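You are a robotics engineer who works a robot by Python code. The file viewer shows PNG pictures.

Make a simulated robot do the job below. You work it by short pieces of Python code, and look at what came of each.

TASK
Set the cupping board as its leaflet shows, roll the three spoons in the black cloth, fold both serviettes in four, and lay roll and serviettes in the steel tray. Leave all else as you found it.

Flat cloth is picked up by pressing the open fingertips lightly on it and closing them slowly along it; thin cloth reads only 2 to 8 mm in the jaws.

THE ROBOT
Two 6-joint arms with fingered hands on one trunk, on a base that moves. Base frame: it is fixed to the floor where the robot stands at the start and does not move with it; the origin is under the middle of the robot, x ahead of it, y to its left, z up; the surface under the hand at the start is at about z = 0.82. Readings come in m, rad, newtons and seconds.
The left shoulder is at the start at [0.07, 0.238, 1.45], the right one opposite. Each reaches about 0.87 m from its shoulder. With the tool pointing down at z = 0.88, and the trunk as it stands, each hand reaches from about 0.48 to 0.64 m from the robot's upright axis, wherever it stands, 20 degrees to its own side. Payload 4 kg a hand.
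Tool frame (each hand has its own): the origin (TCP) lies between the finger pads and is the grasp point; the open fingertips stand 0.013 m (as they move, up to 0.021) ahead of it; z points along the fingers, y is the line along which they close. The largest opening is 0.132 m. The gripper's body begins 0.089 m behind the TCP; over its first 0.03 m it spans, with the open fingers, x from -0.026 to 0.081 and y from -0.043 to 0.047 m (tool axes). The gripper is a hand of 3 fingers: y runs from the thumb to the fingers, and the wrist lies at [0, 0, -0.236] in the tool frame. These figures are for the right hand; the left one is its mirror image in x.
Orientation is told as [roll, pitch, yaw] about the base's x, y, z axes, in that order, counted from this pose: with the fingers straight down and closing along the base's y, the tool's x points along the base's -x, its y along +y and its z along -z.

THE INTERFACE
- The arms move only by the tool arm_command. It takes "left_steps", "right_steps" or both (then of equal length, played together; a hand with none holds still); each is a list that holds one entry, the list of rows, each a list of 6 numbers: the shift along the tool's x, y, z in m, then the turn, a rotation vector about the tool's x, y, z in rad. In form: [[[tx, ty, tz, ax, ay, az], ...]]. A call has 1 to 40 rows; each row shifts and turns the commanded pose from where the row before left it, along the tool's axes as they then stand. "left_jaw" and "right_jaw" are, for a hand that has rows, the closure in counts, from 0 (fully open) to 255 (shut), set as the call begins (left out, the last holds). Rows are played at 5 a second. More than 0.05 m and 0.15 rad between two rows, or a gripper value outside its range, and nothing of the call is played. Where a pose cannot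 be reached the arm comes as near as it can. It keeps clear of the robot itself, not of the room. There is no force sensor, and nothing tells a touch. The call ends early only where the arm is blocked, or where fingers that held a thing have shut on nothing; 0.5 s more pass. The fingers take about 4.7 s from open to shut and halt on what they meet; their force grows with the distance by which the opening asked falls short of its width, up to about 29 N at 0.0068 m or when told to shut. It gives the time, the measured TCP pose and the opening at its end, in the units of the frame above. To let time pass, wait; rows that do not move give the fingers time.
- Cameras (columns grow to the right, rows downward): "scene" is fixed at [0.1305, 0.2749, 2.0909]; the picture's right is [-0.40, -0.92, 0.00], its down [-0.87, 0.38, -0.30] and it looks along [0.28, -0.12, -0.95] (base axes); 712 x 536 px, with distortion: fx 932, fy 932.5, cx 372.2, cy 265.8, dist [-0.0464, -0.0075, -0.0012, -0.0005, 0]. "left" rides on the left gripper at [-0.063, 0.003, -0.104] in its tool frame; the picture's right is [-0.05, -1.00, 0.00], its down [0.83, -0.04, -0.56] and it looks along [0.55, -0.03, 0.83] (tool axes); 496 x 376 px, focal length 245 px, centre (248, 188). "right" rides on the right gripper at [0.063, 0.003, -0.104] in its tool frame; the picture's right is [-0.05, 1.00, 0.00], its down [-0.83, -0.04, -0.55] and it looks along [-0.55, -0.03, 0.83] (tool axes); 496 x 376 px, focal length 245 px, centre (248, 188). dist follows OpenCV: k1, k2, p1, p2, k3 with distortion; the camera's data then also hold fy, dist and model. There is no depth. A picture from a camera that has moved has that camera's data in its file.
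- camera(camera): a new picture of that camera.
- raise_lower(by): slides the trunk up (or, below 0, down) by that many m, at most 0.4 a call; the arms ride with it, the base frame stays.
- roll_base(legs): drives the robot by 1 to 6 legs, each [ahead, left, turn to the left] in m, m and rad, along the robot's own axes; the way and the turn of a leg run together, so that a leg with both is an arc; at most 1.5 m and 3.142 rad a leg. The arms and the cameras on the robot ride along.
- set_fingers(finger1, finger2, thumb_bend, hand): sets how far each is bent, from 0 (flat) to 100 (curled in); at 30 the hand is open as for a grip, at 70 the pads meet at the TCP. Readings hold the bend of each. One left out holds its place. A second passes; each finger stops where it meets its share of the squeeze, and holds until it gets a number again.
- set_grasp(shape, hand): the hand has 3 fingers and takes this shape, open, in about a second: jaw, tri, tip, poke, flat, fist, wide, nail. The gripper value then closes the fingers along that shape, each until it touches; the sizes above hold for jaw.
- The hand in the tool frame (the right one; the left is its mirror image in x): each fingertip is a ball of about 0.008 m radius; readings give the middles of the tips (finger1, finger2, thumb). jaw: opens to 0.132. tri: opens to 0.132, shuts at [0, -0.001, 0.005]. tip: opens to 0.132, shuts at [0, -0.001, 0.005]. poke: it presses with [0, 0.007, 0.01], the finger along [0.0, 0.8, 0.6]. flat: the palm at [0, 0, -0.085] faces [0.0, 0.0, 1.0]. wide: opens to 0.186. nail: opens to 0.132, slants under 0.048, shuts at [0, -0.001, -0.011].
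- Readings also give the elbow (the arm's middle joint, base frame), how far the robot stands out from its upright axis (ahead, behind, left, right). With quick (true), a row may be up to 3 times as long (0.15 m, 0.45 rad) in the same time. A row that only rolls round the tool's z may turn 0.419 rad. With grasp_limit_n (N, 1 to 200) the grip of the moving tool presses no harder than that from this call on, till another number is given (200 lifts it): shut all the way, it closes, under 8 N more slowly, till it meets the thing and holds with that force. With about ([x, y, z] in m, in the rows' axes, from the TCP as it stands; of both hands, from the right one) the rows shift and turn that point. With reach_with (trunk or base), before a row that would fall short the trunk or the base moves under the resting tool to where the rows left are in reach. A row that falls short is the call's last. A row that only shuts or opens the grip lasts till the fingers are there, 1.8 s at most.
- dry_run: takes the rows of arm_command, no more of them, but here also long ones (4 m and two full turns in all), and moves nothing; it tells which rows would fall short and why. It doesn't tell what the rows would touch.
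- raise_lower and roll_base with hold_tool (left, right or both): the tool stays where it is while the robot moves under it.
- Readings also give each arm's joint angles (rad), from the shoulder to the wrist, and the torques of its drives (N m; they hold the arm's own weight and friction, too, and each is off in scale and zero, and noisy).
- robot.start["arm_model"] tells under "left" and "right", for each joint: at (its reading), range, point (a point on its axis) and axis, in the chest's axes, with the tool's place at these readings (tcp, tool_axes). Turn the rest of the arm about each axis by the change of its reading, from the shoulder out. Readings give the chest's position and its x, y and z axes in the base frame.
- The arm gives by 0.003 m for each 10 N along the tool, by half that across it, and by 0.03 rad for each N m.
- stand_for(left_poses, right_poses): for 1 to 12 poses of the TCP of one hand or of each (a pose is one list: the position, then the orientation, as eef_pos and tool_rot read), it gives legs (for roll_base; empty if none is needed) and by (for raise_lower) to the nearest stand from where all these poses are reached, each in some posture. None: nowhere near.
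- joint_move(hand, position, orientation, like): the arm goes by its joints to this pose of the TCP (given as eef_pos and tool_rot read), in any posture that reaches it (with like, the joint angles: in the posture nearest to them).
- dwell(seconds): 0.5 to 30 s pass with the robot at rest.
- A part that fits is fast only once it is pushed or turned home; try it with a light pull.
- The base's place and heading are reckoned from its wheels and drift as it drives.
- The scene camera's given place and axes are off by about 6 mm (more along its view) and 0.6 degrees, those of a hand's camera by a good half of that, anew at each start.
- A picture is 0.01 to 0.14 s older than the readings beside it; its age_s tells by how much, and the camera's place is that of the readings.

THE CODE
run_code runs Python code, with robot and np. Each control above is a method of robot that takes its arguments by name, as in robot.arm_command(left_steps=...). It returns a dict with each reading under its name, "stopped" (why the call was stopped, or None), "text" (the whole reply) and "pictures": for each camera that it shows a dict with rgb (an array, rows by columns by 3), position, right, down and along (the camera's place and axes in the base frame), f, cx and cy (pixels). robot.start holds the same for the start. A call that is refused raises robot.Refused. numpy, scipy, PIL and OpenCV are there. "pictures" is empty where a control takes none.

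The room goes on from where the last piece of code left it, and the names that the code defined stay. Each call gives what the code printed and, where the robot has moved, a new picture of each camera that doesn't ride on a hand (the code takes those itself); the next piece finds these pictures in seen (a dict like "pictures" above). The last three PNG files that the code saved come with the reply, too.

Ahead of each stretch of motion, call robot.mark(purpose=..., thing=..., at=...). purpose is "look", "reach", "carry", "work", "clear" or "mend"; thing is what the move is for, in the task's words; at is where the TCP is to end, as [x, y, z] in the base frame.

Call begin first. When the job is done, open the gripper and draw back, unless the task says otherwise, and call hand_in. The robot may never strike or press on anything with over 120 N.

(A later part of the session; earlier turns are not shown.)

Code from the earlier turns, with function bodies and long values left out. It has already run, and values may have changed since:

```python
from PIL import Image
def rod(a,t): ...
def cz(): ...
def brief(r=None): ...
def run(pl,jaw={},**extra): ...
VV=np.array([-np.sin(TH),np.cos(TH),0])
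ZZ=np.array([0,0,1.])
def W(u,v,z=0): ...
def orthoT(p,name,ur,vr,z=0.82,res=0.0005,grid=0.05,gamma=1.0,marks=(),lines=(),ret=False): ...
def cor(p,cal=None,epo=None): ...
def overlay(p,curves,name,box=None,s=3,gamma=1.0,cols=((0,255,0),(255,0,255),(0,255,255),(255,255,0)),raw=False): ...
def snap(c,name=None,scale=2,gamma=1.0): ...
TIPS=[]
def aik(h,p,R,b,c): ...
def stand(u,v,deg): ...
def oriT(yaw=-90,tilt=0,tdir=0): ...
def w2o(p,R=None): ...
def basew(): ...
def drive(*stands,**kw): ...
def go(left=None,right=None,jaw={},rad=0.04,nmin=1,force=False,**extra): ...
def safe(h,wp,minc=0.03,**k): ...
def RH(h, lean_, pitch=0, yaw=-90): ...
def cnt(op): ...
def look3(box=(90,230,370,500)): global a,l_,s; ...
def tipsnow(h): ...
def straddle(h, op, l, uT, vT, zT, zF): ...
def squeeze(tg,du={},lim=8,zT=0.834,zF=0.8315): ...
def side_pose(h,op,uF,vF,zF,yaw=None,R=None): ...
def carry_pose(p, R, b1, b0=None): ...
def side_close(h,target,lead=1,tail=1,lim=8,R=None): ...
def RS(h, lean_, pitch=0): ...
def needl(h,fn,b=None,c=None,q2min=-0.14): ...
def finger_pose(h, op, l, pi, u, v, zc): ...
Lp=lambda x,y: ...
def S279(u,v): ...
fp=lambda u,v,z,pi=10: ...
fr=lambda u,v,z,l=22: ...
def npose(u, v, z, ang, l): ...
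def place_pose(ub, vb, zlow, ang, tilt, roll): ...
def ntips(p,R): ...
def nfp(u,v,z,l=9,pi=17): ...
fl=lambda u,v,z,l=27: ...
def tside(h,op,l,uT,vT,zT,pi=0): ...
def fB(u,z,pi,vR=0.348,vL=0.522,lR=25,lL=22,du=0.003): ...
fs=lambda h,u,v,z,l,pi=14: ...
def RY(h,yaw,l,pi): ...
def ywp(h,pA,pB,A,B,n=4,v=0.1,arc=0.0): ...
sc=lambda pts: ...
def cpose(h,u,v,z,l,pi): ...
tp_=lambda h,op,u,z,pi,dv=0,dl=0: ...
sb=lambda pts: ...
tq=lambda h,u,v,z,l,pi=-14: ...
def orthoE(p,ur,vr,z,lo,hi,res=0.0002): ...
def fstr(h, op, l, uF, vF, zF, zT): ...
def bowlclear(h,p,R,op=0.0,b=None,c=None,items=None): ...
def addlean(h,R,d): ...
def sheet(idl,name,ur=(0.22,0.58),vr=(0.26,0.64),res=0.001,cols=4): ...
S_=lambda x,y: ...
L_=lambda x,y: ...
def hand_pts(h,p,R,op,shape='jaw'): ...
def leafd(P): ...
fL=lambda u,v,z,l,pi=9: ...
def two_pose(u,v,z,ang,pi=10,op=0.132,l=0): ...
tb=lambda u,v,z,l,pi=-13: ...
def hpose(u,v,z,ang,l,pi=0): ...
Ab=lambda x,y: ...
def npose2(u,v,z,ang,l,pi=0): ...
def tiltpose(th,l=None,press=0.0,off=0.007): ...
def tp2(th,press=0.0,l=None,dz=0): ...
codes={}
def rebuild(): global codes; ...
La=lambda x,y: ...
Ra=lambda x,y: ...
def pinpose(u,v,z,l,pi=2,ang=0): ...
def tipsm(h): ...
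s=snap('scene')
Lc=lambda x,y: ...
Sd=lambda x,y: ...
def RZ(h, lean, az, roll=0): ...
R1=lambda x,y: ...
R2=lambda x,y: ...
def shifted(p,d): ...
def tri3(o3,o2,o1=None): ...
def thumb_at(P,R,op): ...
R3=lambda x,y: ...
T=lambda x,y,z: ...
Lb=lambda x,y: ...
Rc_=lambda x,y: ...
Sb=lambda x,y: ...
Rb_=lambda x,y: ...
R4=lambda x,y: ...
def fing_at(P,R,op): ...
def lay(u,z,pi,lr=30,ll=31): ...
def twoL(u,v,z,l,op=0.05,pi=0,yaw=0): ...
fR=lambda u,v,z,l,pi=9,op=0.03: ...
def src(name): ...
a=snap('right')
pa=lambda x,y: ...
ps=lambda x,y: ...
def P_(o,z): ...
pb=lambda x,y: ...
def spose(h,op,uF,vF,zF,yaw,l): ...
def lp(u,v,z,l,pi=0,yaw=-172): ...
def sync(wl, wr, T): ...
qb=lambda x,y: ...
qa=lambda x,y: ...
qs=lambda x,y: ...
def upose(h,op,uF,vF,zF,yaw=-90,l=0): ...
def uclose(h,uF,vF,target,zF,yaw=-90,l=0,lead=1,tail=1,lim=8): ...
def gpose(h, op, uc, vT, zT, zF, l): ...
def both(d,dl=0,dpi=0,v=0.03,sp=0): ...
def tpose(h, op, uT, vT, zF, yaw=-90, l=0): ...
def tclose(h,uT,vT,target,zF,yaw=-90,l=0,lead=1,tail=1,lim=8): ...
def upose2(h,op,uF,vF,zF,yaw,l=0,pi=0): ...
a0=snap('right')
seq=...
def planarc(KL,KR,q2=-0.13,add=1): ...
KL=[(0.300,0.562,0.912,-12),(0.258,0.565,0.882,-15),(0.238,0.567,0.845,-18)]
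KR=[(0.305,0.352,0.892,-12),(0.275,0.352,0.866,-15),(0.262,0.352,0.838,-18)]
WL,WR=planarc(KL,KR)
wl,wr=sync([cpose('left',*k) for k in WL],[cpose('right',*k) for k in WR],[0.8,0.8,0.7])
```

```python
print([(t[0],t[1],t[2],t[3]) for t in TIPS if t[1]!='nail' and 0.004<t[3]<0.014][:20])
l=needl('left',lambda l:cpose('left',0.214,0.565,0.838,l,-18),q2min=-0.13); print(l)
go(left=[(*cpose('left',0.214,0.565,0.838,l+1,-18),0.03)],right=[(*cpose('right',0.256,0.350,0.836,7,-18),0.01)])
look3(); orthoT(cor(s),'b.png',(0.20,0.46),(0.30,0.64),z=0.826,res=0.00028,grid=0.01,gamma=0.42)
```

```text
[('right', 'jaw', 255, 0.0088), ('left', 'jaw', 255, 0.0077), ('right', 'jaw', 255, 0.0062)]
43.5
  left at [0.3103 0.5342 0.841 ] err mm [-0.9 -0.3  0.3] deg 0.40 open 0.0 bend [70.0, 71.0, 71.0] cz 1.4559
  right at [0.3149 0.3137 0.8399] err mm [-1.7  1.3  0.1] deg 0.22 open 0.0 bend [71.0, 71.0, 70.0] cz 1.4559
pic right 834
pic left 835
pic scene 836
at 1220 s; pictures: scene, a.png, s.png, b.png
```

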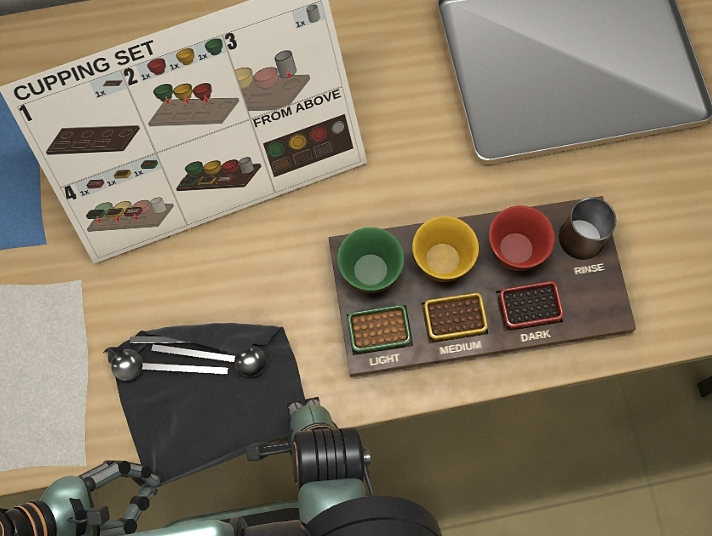

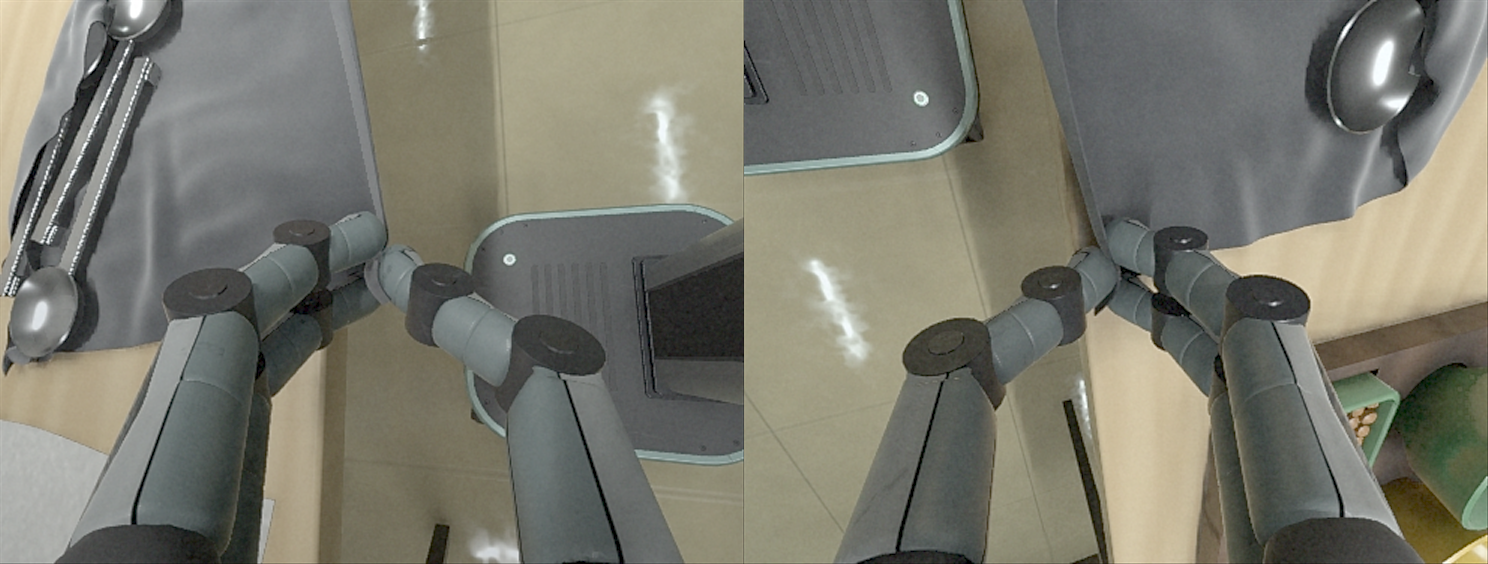

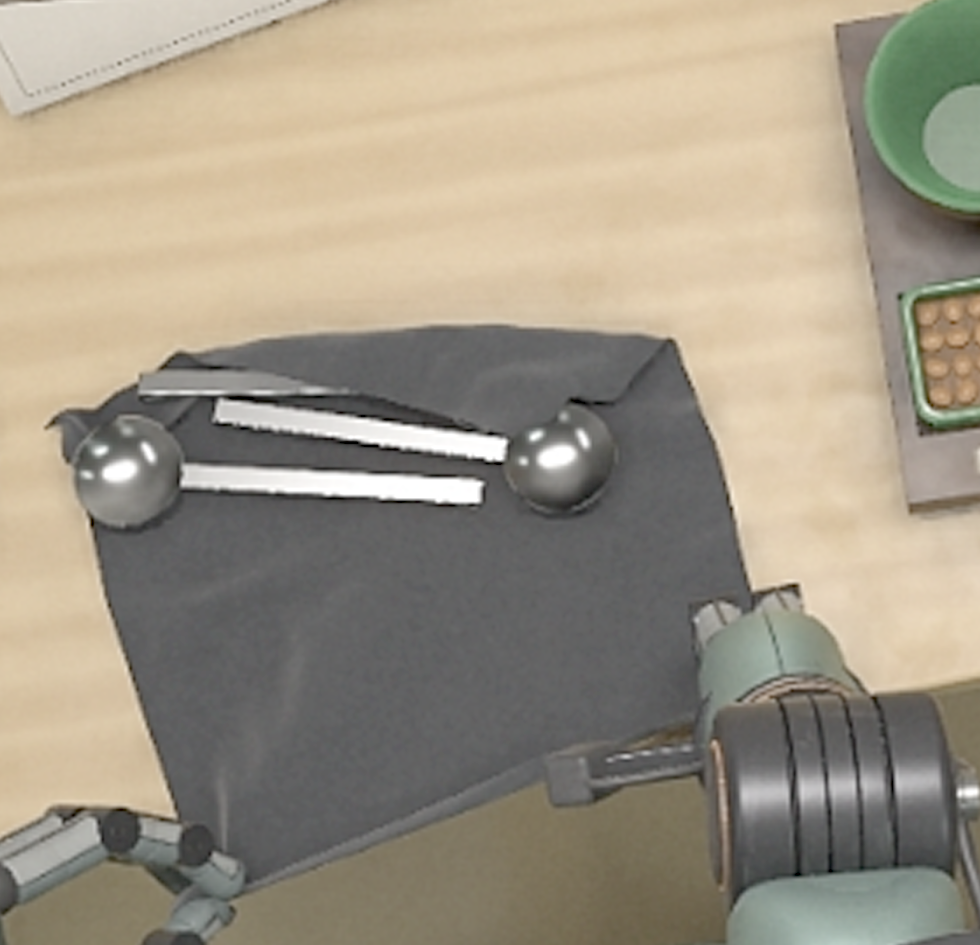

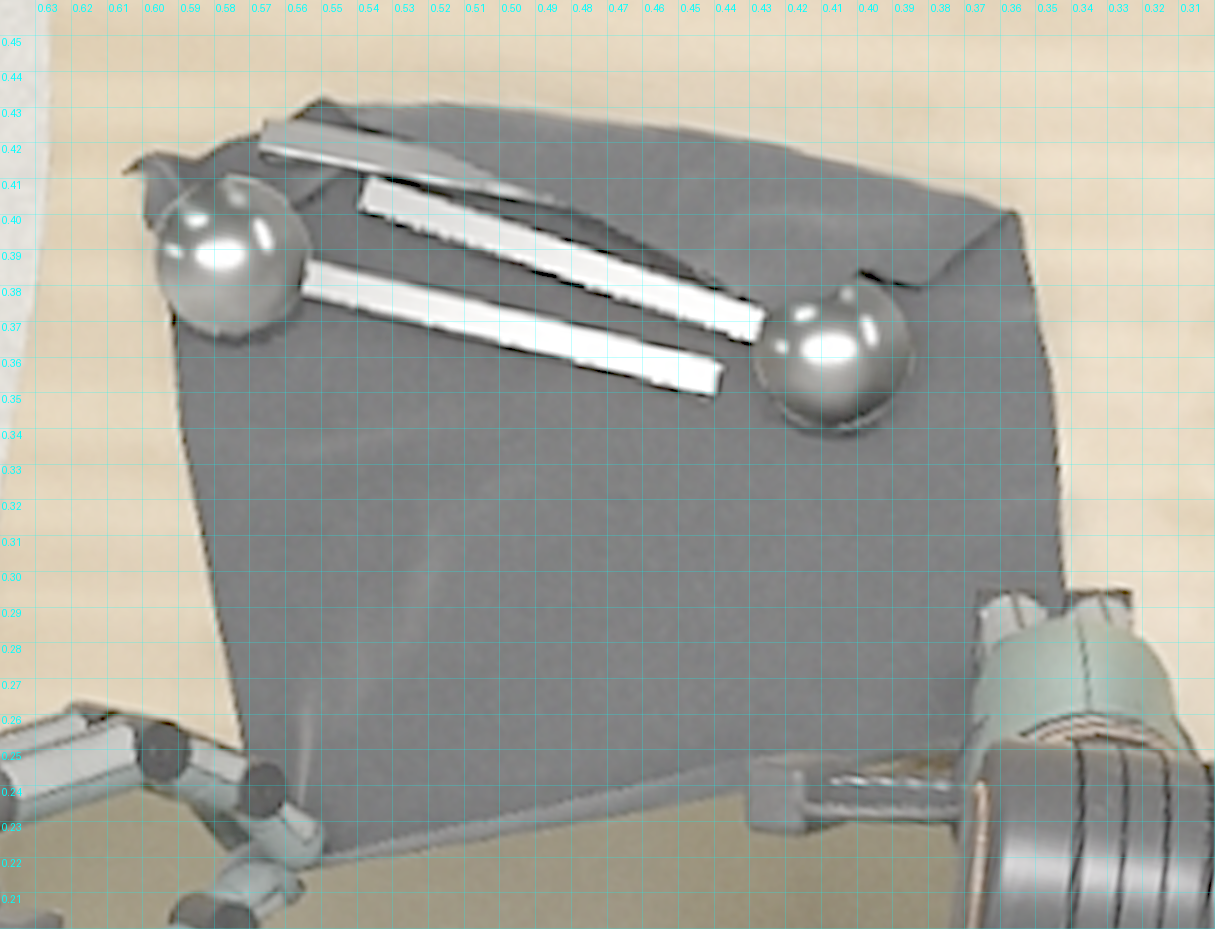

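```python
rebuild()
for n in ['look3','go','grip','cpose','hpose','npose','upose','uclose','tpose','tclose','sync','planarc','needl','orthoT','safe','drive','stand','RH','gpose','brief']:
    try: src(n)
    except Exception as e: print(n,e)
look3()
brief()
```

```text
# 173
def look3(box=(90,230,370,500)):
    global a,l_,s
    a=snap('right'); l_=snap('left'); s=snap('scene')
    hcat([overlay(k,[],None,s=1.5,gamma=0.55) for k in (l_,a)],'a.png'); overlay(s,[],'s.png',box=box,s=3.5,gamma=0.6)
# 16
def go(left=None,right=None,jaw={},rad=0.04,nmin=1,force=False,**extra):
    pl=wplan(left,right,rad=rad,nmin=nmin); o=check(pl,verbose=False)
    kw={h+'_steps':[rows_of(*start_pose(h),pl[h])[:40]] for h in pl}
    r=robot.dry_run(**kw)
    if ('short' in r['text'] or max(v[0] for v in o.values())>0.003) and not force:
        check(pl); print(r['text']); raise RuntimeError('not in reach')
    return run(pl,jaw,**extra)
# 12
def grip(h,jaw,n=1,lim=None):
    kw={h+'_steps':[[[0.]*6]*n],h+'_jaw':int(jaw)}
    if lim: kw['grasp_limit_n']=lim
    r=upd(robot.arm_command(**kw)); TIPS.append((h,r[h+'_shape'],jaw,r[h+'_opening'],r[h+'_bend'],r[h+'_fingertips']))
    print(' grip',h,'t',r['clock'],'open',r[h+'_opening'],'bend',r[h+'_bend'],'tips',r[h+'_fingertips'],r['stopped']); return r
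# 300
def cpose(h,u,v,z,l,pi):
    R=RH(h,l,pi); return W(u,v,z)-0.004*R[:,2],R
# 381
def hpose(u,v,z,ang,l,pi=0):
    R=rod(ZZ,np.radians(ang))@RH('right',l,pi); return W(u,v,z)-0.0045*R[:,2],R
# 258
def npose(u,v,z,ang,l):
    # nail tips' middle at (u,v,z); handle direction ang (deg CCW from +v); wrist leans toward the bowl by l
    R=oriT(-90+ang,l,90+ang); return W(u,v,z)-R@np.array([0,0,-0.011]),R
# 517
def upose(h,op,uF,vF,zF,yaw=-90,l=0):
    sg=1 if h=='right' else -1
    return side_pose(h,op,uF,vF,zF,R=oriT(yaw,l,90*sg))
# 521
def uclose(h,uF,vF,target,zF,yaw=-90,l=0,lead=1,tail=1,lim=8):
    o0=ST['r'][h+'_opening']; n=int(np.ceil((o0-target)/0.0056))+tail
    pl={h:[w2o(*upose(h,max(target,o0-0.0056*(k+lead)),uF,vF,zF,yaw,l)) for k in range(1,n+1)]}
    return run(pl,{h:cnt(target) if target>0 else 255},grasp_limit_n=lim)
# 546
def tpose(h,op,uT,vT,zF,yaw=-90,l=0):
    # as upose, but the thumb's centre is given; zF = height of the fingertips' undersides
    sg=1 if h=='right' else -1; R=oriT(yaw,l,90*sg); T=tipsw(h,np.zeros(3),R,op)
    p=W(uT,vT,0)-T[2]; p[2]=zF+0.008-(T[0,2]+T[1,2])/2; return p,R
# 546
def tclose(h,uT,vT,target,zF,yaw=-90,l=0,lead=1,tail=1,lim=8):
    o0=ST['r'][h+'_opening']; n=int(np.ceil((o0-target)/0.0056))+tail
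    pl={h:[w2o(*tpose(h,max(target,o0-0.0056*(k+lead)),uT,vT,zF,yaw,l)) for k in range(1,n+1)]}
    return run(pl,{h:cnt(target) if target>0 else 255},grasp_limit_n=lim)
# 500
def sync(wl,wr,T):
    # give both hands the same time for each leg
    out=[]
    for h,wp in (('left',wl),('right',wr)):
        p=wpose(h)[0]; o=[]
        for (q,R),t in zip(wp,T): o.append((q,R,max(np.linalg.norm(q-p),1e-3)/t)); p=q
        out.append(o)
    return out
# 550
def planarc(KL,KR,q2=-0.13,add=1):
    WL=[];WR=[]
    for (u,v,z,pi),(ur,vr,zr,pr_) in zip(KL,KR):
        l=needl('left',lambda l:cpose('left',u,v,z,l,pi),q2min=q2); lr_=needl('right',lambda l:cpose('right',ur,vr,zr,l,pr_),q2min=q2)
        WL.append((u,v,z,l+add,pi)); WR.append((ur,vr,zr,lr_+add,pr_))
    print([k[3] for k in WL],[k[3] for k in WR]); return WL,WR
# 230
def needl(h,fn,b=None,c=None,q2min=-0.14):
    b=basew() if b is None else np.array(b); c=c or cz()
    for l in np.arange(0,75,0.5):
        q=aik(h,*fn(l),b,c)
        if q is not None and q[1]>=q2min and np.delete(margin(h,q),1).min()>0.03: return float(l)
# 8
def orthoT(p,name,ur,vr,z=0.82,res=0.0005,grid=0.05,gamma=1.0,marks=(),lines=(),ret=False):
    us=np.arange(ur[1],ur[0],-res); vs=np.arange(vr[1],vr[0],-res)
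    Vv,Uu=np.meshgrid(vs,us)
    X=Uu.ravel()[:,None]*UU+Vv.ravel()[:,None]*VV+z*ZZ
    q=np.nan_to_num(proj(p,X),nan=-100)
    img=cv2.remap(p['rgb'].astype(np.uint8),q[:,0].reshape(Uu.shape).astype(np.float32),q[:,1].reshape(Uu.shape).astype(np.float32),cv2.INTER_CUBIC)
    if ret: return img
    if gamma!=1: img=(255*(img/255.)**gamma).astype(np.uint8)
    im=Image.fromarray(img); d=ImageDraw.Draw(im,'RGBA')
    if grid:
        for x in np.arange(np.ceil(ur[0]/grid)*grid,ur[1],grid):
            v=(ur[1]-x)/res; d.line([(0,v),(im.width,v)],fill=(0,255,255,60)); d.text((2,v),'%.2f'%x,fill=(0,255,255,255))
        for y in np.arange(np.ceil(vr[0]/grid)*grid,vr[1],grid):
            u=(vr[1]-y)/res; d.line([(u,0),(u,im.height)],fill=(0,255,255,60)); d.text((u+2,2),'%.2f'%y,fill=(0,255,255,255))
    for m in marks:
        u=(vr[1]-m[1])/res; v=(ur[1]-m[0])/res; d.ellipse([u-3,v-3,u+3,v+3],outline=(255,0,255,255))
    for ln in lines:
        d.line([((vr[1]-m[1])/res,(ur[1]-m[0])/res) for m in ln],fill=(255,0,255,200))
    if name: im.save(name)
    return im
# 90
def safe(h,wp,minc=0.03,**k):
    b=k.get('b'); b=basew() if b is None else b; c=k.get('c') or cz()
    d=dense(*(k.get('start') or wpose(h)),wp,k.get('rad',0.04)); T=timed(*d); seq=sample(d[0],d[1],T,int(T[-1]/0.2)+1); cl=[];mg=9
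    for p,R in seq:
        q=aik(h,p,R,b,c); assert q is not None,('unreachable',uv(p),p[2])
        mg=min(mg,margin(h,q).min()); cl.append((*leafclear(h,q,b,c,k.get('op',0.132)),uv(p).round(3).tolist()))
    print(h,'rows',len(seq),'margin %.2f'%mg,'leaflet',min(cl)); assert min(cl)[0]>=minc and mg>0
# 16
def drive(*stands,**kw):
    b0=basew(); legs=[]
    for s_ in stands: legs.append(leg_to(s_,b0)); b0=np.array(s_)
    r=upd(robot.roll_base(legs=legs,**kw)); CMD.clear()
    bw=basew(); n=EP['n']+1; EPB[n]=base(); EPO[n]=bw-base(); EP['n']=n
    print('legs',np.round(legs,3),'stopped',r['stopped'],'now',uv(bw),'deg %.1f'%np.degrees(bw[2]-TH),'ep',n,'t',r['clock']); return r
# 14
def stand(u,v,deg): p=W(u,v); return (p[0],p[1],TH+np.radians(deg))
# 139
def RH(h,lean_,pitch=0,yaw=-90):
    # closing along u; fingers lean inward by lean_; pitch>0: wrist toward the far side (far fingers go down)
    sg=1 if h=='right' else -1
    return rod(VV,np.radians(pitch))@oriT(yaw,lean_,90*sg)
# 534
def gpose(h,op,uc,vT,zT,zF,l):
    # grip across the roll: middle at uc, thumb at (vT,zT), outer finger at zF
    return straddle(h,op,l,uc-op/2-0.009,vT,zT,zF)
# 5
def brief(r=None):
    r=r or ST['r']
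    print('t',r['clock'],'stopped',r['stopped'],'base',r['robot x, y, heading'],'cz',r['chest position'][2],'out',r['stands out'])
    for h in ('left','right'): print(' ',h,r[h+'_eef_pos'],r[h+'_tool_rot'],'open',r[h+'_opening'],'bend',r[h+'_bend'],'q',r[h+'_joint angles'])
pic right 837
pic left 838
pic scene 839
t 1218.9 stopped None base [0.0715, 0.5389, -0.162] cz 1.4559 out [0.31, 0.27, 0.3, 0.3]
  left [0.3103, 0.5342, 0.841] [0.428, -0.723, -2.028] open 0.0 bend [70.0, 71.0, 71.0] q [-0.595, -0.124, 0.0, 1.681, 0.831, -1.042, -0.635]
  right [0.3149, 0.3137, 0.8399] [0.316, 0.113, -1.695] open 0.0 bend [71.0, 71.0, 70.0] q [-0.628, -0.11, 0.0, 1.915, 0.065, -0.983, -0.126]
at 1224 s; pictures: a.png, s.png
```

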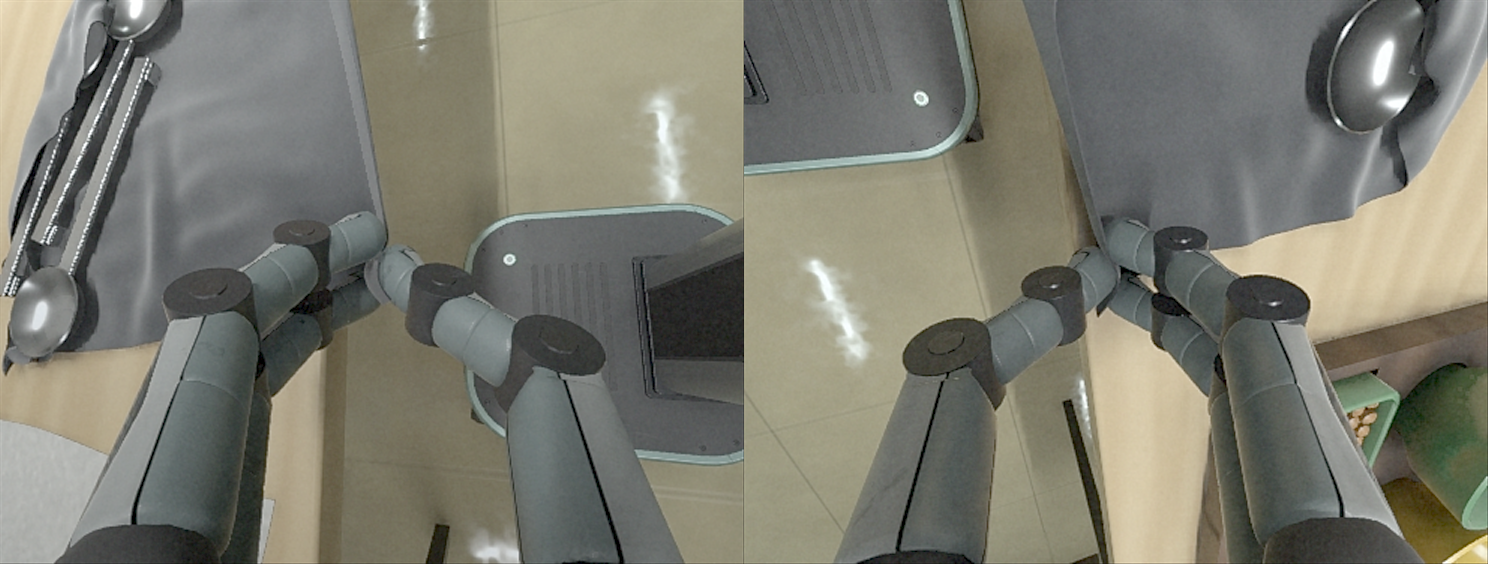

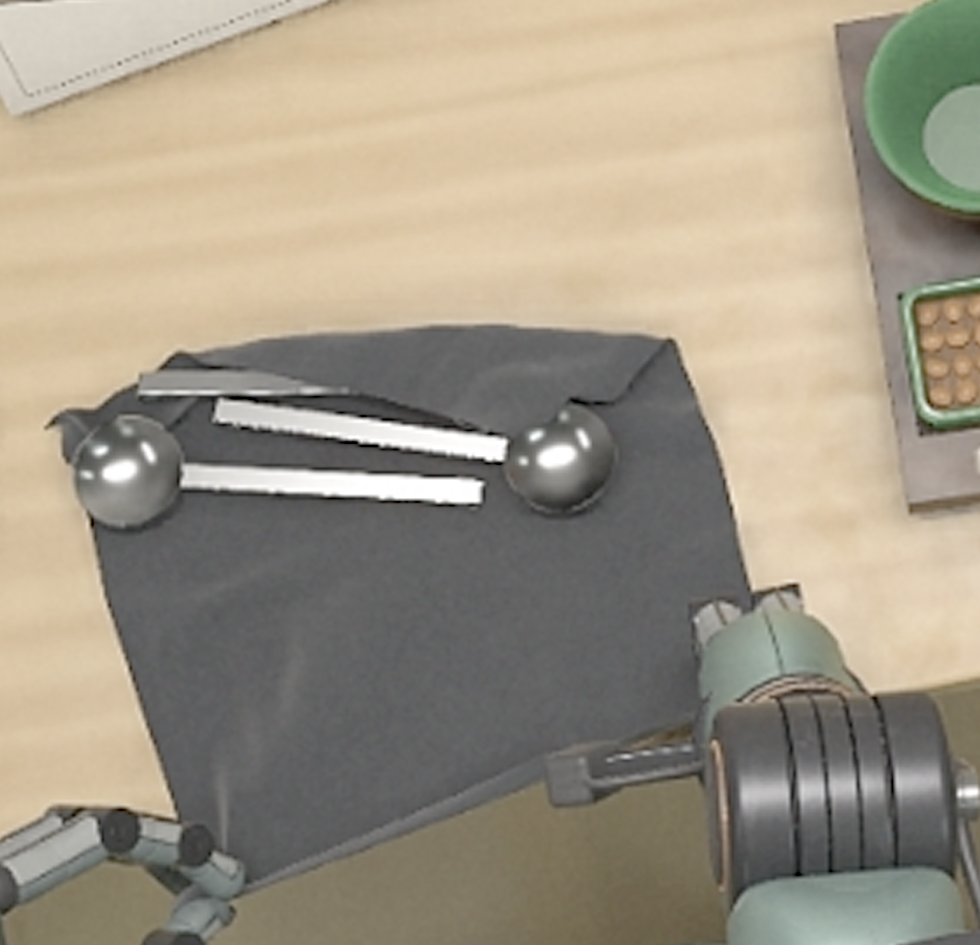

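```python
orthoT(cor(s),'o.png',(0.18,0.52),(0.28,0.66),z=0.825,res=0.0004,grid=0.02,gamma=0.6)
Image.fromarray(s['rgb'].astype(np.uint8)).resize((1424,1072),Image.BICUBIC).save('s.png')
for n in ['side_pose','spose','upose2','lp','straddle','both','fL','fR','tipsw','tipsm','oriT','wplan','run','thumb_pose','finger_pose','tric','show','ob','BA','lift','ywp','addlean']:
    try: src(n)
    except Exception as e: print(n,e)
```

```text
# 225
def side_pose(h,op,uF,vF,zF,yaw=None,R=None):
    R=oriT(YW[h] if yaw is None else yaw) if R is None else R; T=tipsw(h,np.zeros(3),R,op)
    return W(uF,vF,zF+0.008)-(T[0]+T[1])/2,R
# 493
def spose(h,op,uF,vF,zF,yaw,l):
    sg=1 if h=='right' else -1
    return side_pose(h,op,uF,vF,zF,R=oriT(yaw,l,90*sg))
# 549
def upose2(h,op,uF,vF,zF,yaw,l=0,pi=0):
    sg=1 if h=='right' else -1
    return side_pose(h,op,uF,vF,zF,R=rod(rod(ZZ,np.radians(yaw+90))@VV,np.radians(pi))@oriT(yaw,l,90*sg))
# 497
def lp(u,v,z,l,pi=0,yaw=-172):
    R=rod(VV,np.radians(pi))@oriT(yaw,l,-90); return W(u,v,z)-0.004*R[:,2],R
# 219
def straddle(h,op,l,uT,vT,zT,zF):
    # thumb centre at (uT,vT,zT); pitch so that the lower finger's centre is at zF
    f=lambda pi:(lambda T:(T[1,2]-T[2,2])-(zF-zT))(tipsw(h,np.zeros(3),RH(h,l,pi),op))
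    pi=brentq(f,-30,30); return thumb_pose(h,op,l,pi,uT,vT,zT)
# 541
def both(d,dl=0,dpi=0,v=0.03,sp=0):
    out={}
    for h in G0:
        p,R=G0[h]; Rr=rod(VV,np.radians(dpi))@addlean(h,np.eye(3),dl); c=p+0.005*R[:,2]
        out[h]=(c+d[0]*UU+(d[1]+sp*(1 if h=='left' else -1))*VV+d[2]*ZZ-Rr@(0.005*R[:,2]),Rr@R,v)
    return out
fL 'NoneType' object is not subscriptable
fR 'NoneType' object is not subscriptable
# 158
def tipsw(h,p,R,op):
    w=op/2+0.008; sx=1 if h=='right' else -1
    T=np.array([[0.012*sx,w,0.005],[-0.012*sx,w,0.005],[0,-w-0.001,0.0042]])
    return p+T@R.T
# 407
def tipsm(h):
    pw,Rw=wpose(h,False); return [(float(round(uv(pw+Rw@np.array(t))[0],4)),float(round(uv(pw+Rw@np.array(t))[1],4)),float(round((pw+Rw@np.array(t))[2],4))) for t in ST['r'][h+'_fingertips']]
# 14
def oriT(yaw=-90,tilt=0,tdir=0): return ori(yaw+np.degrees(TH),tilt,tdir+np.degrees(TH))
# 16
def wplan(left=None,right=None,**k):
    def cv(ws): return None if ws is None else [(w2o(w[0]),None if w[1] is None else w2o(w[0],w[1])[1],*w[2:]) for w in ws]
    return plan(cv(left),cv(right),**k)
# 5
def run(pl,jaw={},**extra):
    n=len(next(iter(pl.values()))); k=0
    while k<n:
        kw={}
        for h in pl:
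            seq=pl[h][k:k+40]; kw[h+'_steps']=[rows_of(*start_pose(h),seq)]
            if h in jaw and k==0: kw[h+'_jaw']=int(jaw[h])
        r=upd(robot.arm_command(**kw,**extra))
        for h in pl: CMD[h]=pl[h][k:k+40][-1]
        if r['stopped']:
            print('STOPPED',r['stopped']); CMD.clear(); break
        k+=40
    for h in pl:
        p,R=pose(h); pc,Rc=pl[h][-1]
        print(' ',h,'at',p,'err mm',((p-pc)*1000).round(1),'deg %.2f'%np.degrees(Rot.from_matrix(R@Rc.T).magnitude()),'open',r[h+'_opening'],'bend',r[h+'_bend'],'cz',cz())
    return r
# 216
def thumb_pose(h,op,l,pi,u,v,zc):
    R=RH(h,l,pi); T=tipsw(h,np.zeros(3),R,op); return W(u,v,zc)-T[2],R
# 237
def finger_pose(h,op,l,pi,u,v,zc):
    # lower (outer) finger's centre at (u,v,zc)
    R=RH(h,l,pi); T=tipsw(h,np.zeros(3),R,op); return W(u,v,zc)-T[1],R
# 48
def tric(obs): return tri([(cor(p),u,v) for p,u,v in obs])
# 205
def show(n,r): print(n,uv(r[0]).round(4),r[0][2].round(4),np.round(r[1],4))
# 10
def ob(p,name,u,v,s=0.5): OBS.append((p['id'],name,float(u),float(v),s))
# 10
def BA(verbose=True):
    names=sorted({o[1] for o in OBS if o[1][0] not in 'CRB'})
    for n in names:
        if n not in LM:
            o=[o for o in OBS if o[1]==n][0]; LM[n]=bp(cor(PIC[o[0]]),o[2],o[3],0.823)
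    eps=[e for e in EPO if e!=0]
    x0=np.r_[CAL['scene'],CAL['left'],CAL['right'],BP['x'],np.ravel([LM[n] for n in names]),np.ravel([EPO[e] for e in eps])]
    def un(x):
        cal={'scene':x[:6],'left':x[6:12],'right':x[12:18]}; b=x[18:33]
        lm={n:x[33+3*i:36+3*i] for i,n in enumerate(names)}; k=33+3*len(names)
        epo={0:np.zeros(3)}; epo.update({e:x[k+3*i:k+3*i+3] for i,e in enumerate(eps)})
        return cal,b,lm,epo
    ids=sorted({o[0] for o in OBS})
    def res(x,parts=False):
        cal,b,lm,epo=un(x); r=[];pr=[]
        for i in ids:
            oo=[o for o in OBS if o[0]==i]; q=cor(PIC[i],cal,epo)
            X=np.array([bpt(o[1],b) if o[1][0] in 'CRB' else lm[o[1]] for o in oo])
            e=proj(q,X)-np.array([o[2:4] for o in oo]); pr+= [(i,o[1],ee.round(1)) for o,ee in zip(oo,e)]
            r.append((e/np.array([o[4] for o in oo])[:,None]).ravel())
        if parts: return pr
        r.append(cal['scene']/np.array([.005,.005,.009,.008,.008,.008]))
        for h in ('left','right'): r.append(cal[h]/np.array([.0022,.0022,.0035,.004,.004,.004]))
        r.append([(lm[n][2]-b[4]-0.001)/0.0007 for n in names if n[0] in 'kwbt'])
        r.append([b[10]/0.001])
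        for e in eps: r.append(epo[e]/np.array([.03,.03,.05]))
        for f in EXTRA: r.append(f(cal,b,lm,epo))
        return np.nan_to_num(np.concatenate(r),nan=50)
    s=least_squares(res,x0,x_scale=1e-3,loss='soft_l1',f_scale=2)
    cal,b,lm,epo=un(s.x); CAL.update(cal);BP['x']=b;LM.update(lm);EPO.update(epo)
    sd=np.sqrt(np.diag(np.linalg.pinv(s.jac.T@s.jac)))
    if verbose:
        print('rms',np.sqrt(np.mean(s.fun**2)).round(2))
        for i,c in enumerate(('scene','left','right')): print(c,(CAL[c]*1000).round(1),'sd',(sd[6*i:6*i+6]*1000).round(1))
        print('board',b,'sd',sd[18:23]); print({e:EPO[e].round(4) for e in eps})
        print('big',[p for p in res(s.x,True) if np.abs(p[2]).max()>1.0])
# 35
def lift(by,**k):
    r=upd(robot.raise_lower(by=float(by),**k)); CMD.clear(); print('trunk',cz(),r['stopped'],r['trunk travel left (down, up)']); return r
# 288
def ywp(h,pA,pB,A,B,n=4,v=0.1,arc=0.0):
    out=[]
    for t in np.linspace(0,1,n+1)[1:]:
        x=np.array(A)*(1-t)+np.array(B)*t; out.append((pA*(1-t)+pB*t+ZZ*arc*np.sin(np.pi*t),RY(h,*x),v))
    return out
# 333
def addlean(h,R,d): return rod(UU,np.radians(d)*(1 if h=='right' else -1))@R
at 1224 s; pictures: o.png, s.png
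```

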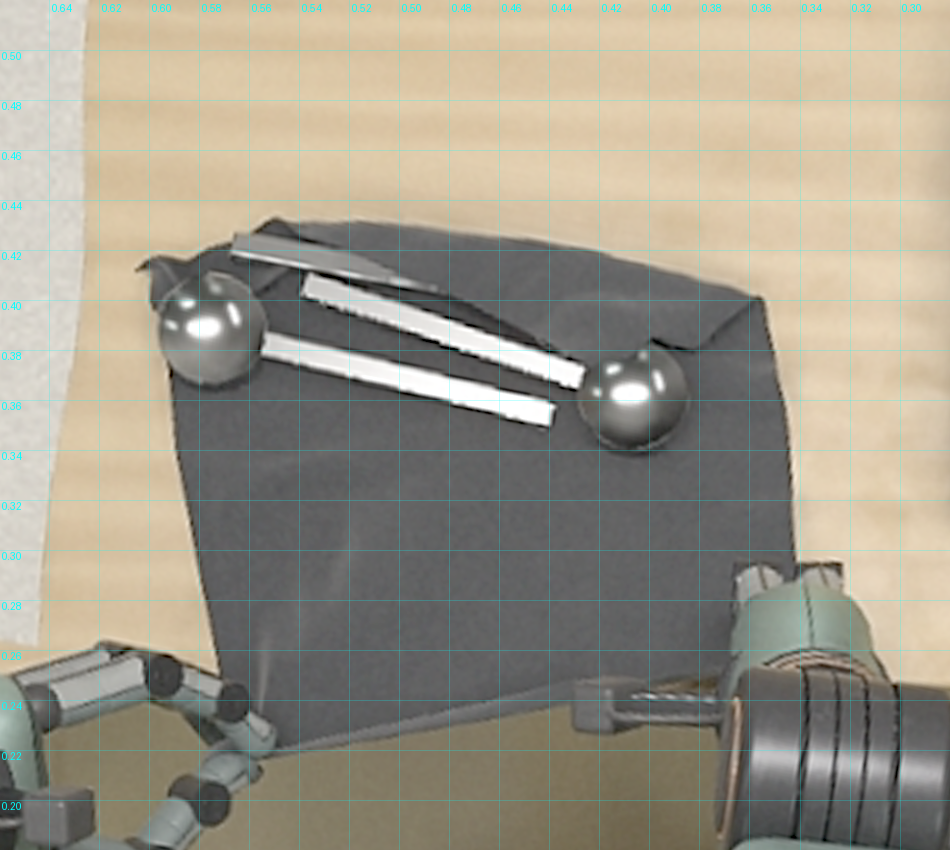

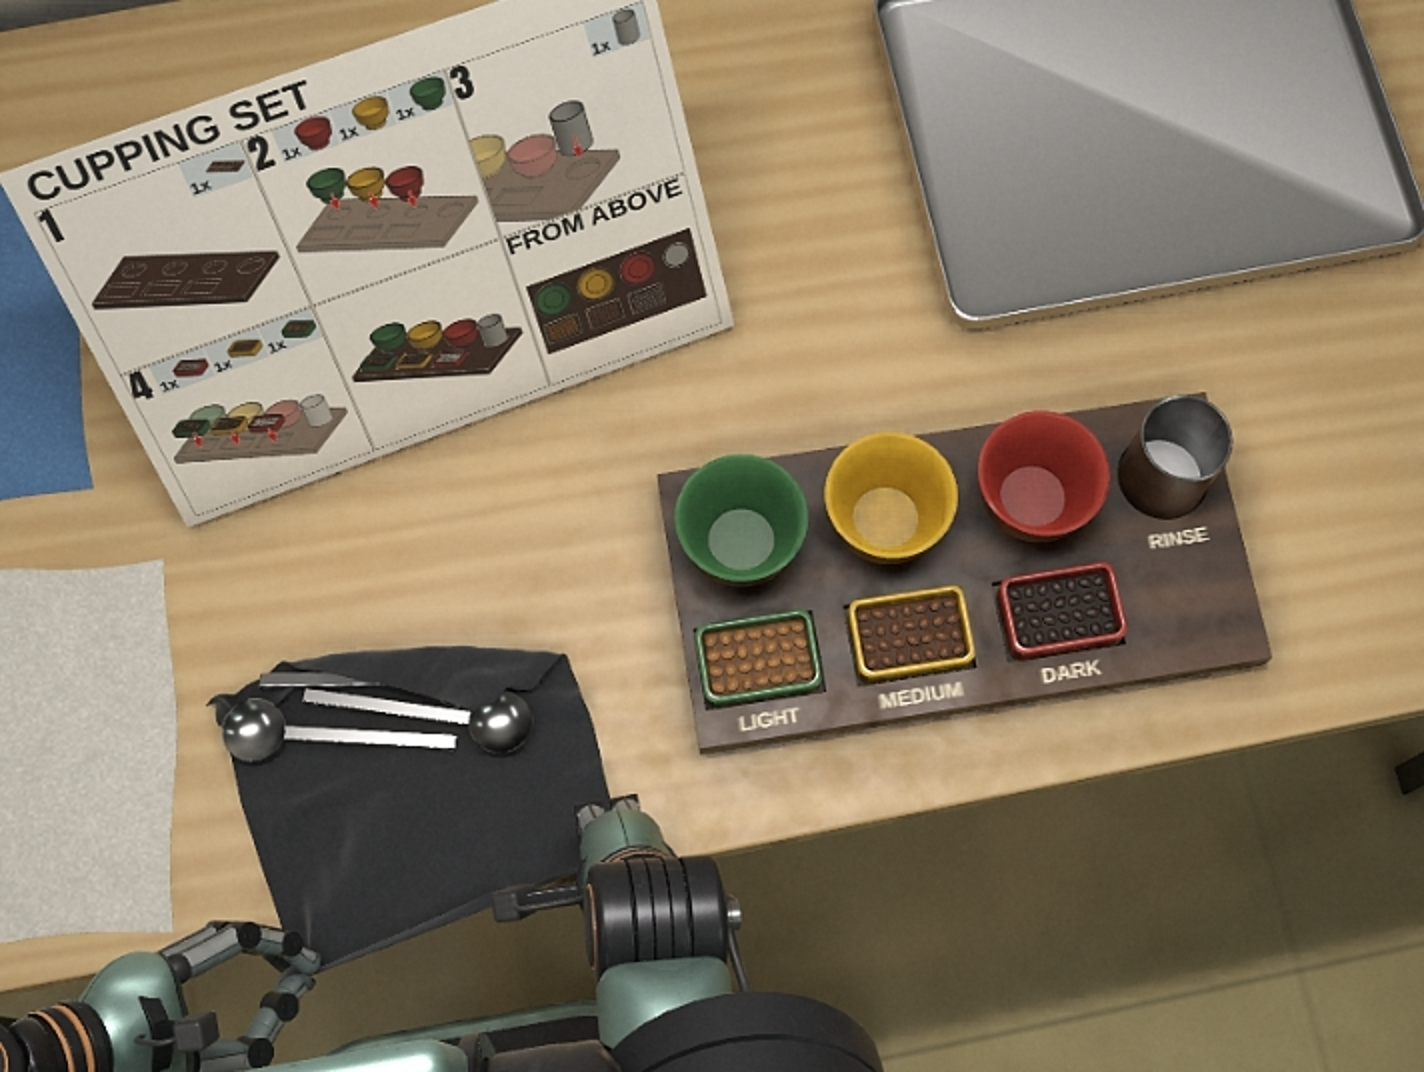

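```python
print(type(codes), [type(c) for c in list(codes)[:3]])
for n in ['rebuild','src']:
    try: src(n)
    except Exception as e: print(e)
its=codes.items() if isinstance(codes,dict) else enumerate(codes)
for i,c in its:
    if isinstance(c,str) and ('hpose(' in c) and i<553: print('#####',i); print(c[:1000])
```

```text
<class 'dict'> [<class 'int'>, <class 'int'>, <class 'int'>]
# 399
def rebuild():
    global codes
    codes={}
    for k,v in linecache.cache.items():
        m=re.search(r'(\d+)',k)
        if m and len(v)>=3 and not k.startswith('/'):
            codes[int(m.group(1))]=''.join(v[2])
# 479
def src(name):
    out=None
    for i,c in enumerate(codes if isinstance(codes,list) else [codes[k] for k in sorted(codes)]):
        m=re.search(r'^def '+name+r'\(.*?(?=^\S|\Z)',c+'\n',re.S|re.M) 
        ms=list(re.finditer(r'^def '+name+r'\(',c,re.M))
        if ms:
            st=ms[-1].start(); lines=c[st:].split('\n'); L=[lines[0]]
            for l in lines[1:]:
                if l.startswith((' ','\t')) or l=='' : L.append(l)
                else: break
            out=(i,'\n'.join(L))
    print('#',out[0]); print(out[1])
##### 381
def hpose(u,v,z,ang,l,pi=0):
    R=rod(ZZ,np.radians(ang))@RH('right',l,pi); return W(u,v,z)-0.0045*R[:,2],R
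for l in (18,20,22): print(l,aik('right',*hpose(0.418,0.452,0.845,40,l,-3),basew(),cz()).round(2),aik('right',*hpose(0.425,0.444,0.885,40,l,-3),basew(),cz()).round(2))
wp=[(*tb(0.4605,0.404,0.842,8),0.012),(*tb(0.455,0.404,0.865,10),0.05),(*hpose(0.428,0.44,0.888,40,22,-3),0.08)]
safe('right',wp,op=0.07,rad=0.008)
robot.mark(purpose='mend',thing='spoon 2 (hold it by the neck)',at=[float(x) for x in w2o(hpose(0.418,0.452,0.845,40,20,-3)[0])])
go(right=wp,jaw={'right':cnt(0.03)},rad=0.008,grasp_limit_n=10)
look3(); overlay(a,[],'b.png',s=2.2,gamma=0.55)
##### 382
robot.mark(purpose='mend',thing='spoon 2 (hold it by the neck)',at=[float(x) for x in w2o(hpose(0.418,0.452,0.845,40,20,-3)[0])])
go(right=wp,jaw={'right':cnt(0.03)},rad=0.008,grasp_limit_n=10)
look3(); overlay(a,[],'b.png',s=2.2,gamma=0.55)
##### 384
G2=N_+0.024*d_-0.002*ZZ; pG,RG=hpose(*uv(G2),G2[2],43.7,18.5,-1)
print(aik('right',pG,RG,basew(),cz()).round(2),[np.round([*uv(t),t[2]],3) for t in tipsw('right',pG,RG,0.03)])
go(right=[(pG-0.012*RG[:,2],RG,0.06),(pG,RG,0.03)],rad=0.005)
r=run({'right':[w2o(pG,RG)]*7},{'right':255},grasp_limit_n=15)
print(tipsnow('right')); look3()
at 1224 s; pictures: none, as the robot has not moved
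```

```python
robot.mark(purpose='clear',thing='black cloth',at=[float(x) for x in w2o(W(0.36,0.342,0.89))])
wl=[cpose('left',0.214,0.565,0.836,44.5,-18),cpose('left',0.198,0.568,0.840,44,-18),cpose('left',0.20,0.585,0.885,42,-12),cpose('left',0.27,0.66,0.97,30,0)]
wr=[cpose('right',0.256,0.350,0.8345,7,-18),cpose('right',0.240,0.346,0.839,7,-18),cpose('right',0.245,0.342,0.875,7,-14),cpose('right',0.355,0.338,0.89,4,-8)]
wl,wr=sync(wl,wr,[0.8,0.6,0.6,1.2])
safe('left',wl,op=0.02,rad=0.008); safe('right',wr,op=0.02,rad=0.008)
print([bowlclear('right',*w[:2],0.02) for w in wr])
go(left=wl,right=wr,jaw={'left':cnt(0.022),'right':cnt(0.022)},rad=0.008)
s0=snap('scene')
robot.mark(purpose='mend',thing='spoon 3 (lay it straight on the cloth)',at=[float(x) for x in w2o(W(0.377,0.529,0.833))])
drive(stand(-0.015,0.722,0))
look3(); orthoT(cor(a),'b.png',(0.30,0.48),(0.34,0.62),z=0.829,res=0.00025,grid=0.01,gamma=0.5)
```

```text
left rows 15 margin 0.06 leaflet (0.263, 'f1', [0.27, 0.662])
right rows 15 margin 0.07 leaflet (0.198, 'f1', [0.354, 0.338])
[(0.128, 'f1'), (0.139, 'f1'), (0.137, 'f1'), (0.068, 'f1')]
  left at [0.383  0.6187 0.9743] err mm [0.3 0.5 0.8] deg 0.21 open 0.0235 bend [63.0, 63.0, 63.0] cz 1.4559
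  right at [0.4127 0.2847 0.8942] err mm [-0.3  0.3  0.2] deg 0.18 open 0.0231 bend [63.0, 63.0, 63.0] cz 1.4559
pic scene 840
legs [[ 0.009  0.189 -0.002]] stopped None now [-0.0116  0.722 ] deg 0.1 ep 38 t 1231.4
pic right 841
pic left 842
pic scene 843
at 1231 s; pictures: scene, a.png, s.png, b.png
```

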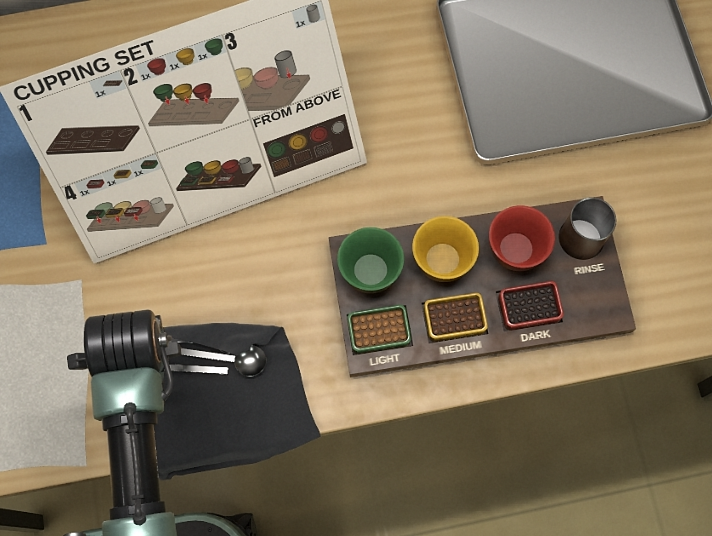

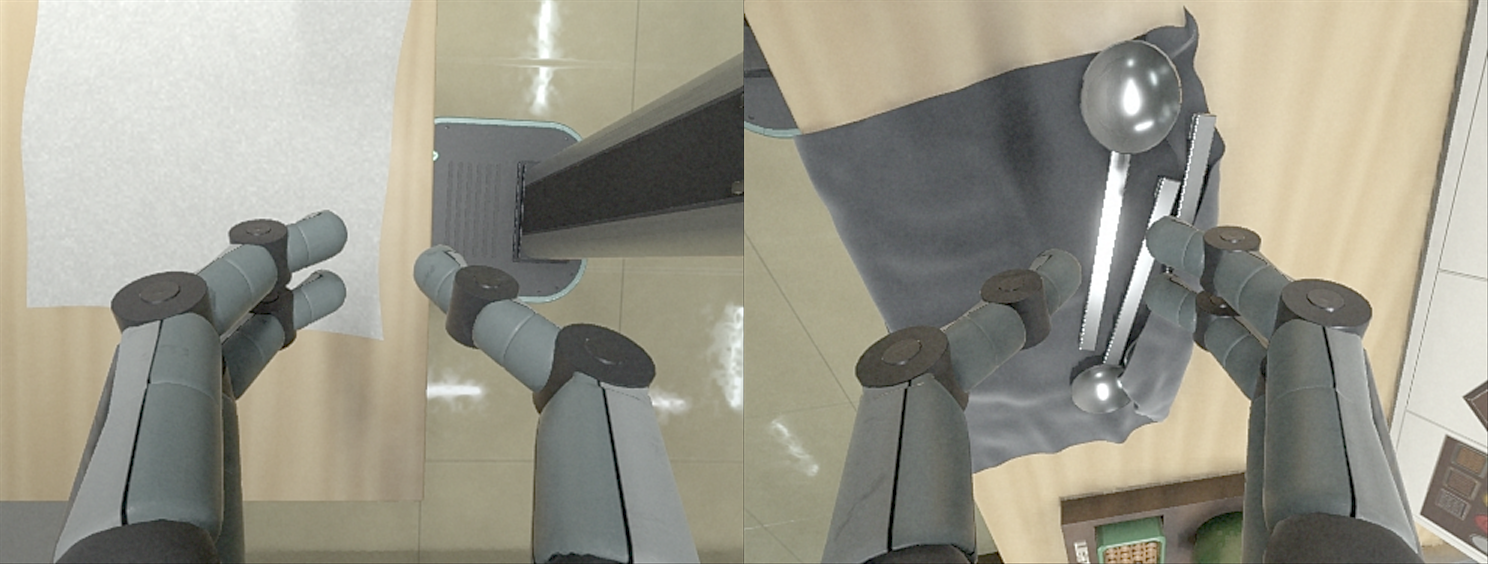

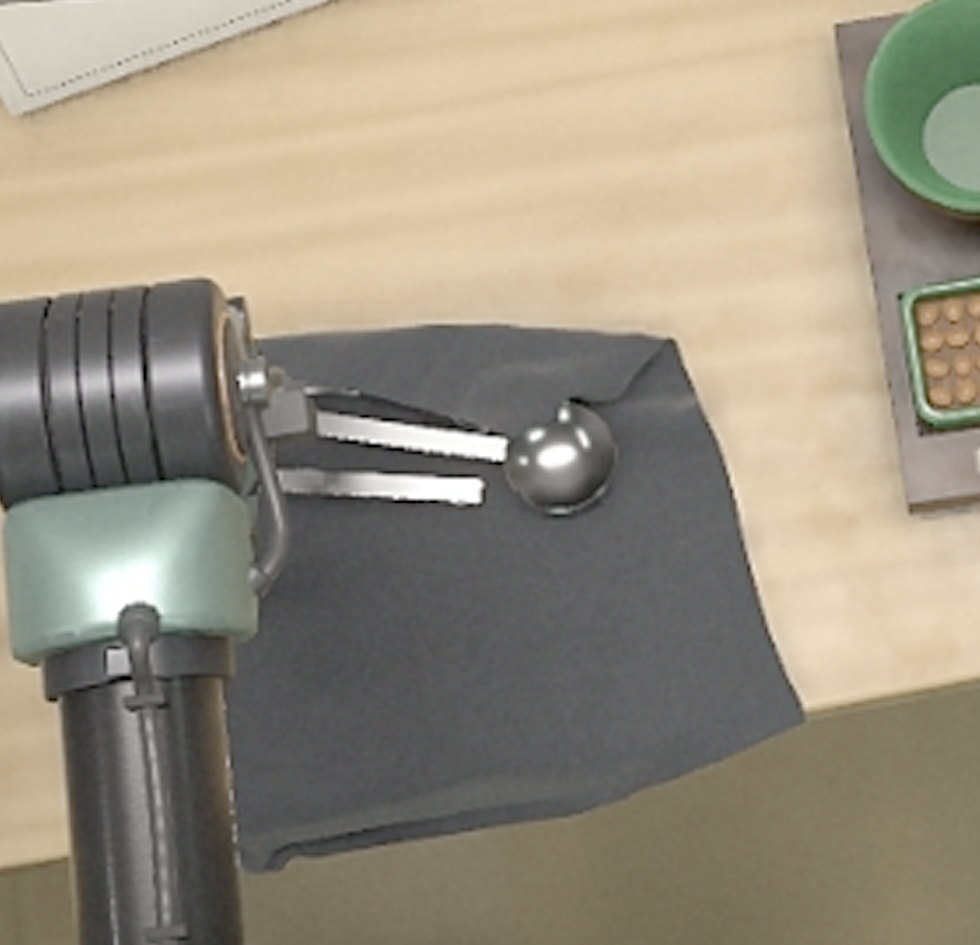

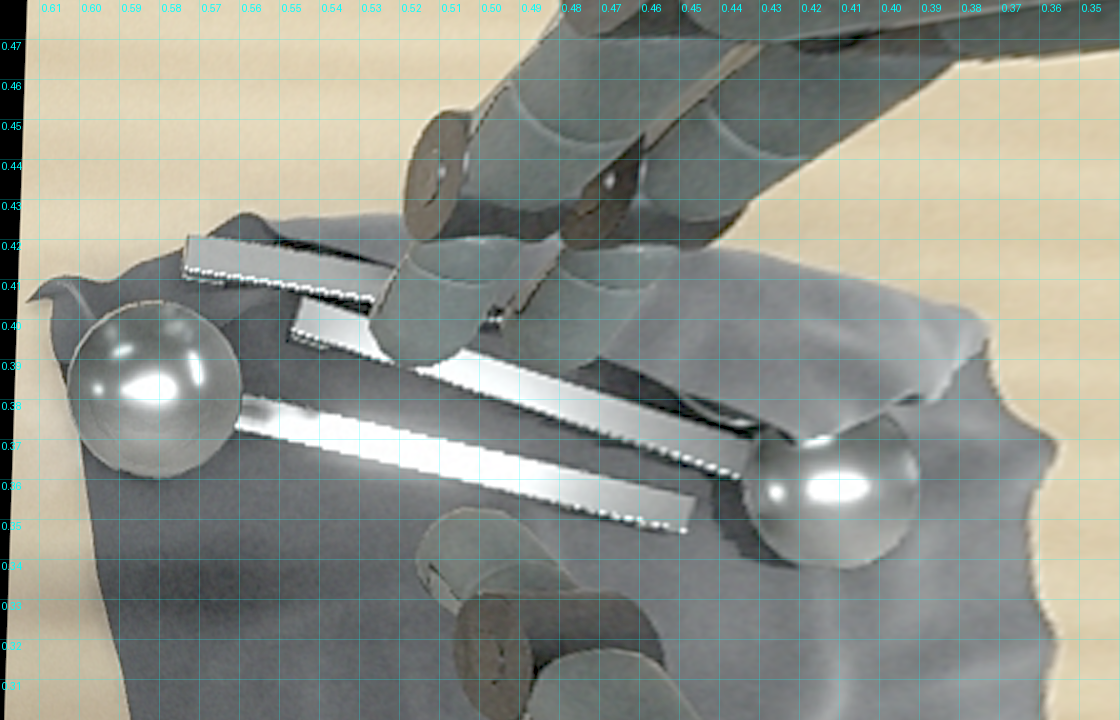

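```python
def rk(op,uF,vF,zc,ang,l=0,pi=0):
    return side_pose('right',op,uF,vF,zc-0.008,R=rod(ZZ,np.radians(ang))@RH('right',l,pi))
print(aik('right',*rk(0.023,0.3827,0.5322,0.83,-13),basew(),cz()).round(2))
wp=[(*rk(0.023,0.382,0.532,0.86,-13,0.5),0.08),(*rk(0.023,0.3827,0.5322,0.842,-13,0.3),0.04)]
safe('right',wp,op=0.023,rad=0.008)
go(right=wp,rad=0.008)
look3(); print(tipsm('right'))
T=tipsm('right')
orthoT(cor(a),'b.png',(0.33,0.44),(0.46,0.62),z=0.830,res=0.00015,grid=0.01,gamma=0.5,marks=[t[:2] for t in T])
```

```text
[-0.11 -0.15  0.    1.56 -0.15 -1.45  0.23]
right rows 6 margin 0.02 leaflet (0.127, 'f1', [0.364, 0.537])
  right at [0.4544 0.4785 0.8463] err mm [-0.3 -0.6 -0.7] deg 0.21 open 0.0231 bend [63.0, 63.0, 63.0] cz 1.4559
pic right 844
pic left 845
pic scene 846
[(0.3854, 0.5434, 0.8415), (0.3796, 0.5206, 0.8413), (0.3435, 0.5401, 0.8421)]
at 1233 s; pictures: scene, a.png, s.png, b.png
```

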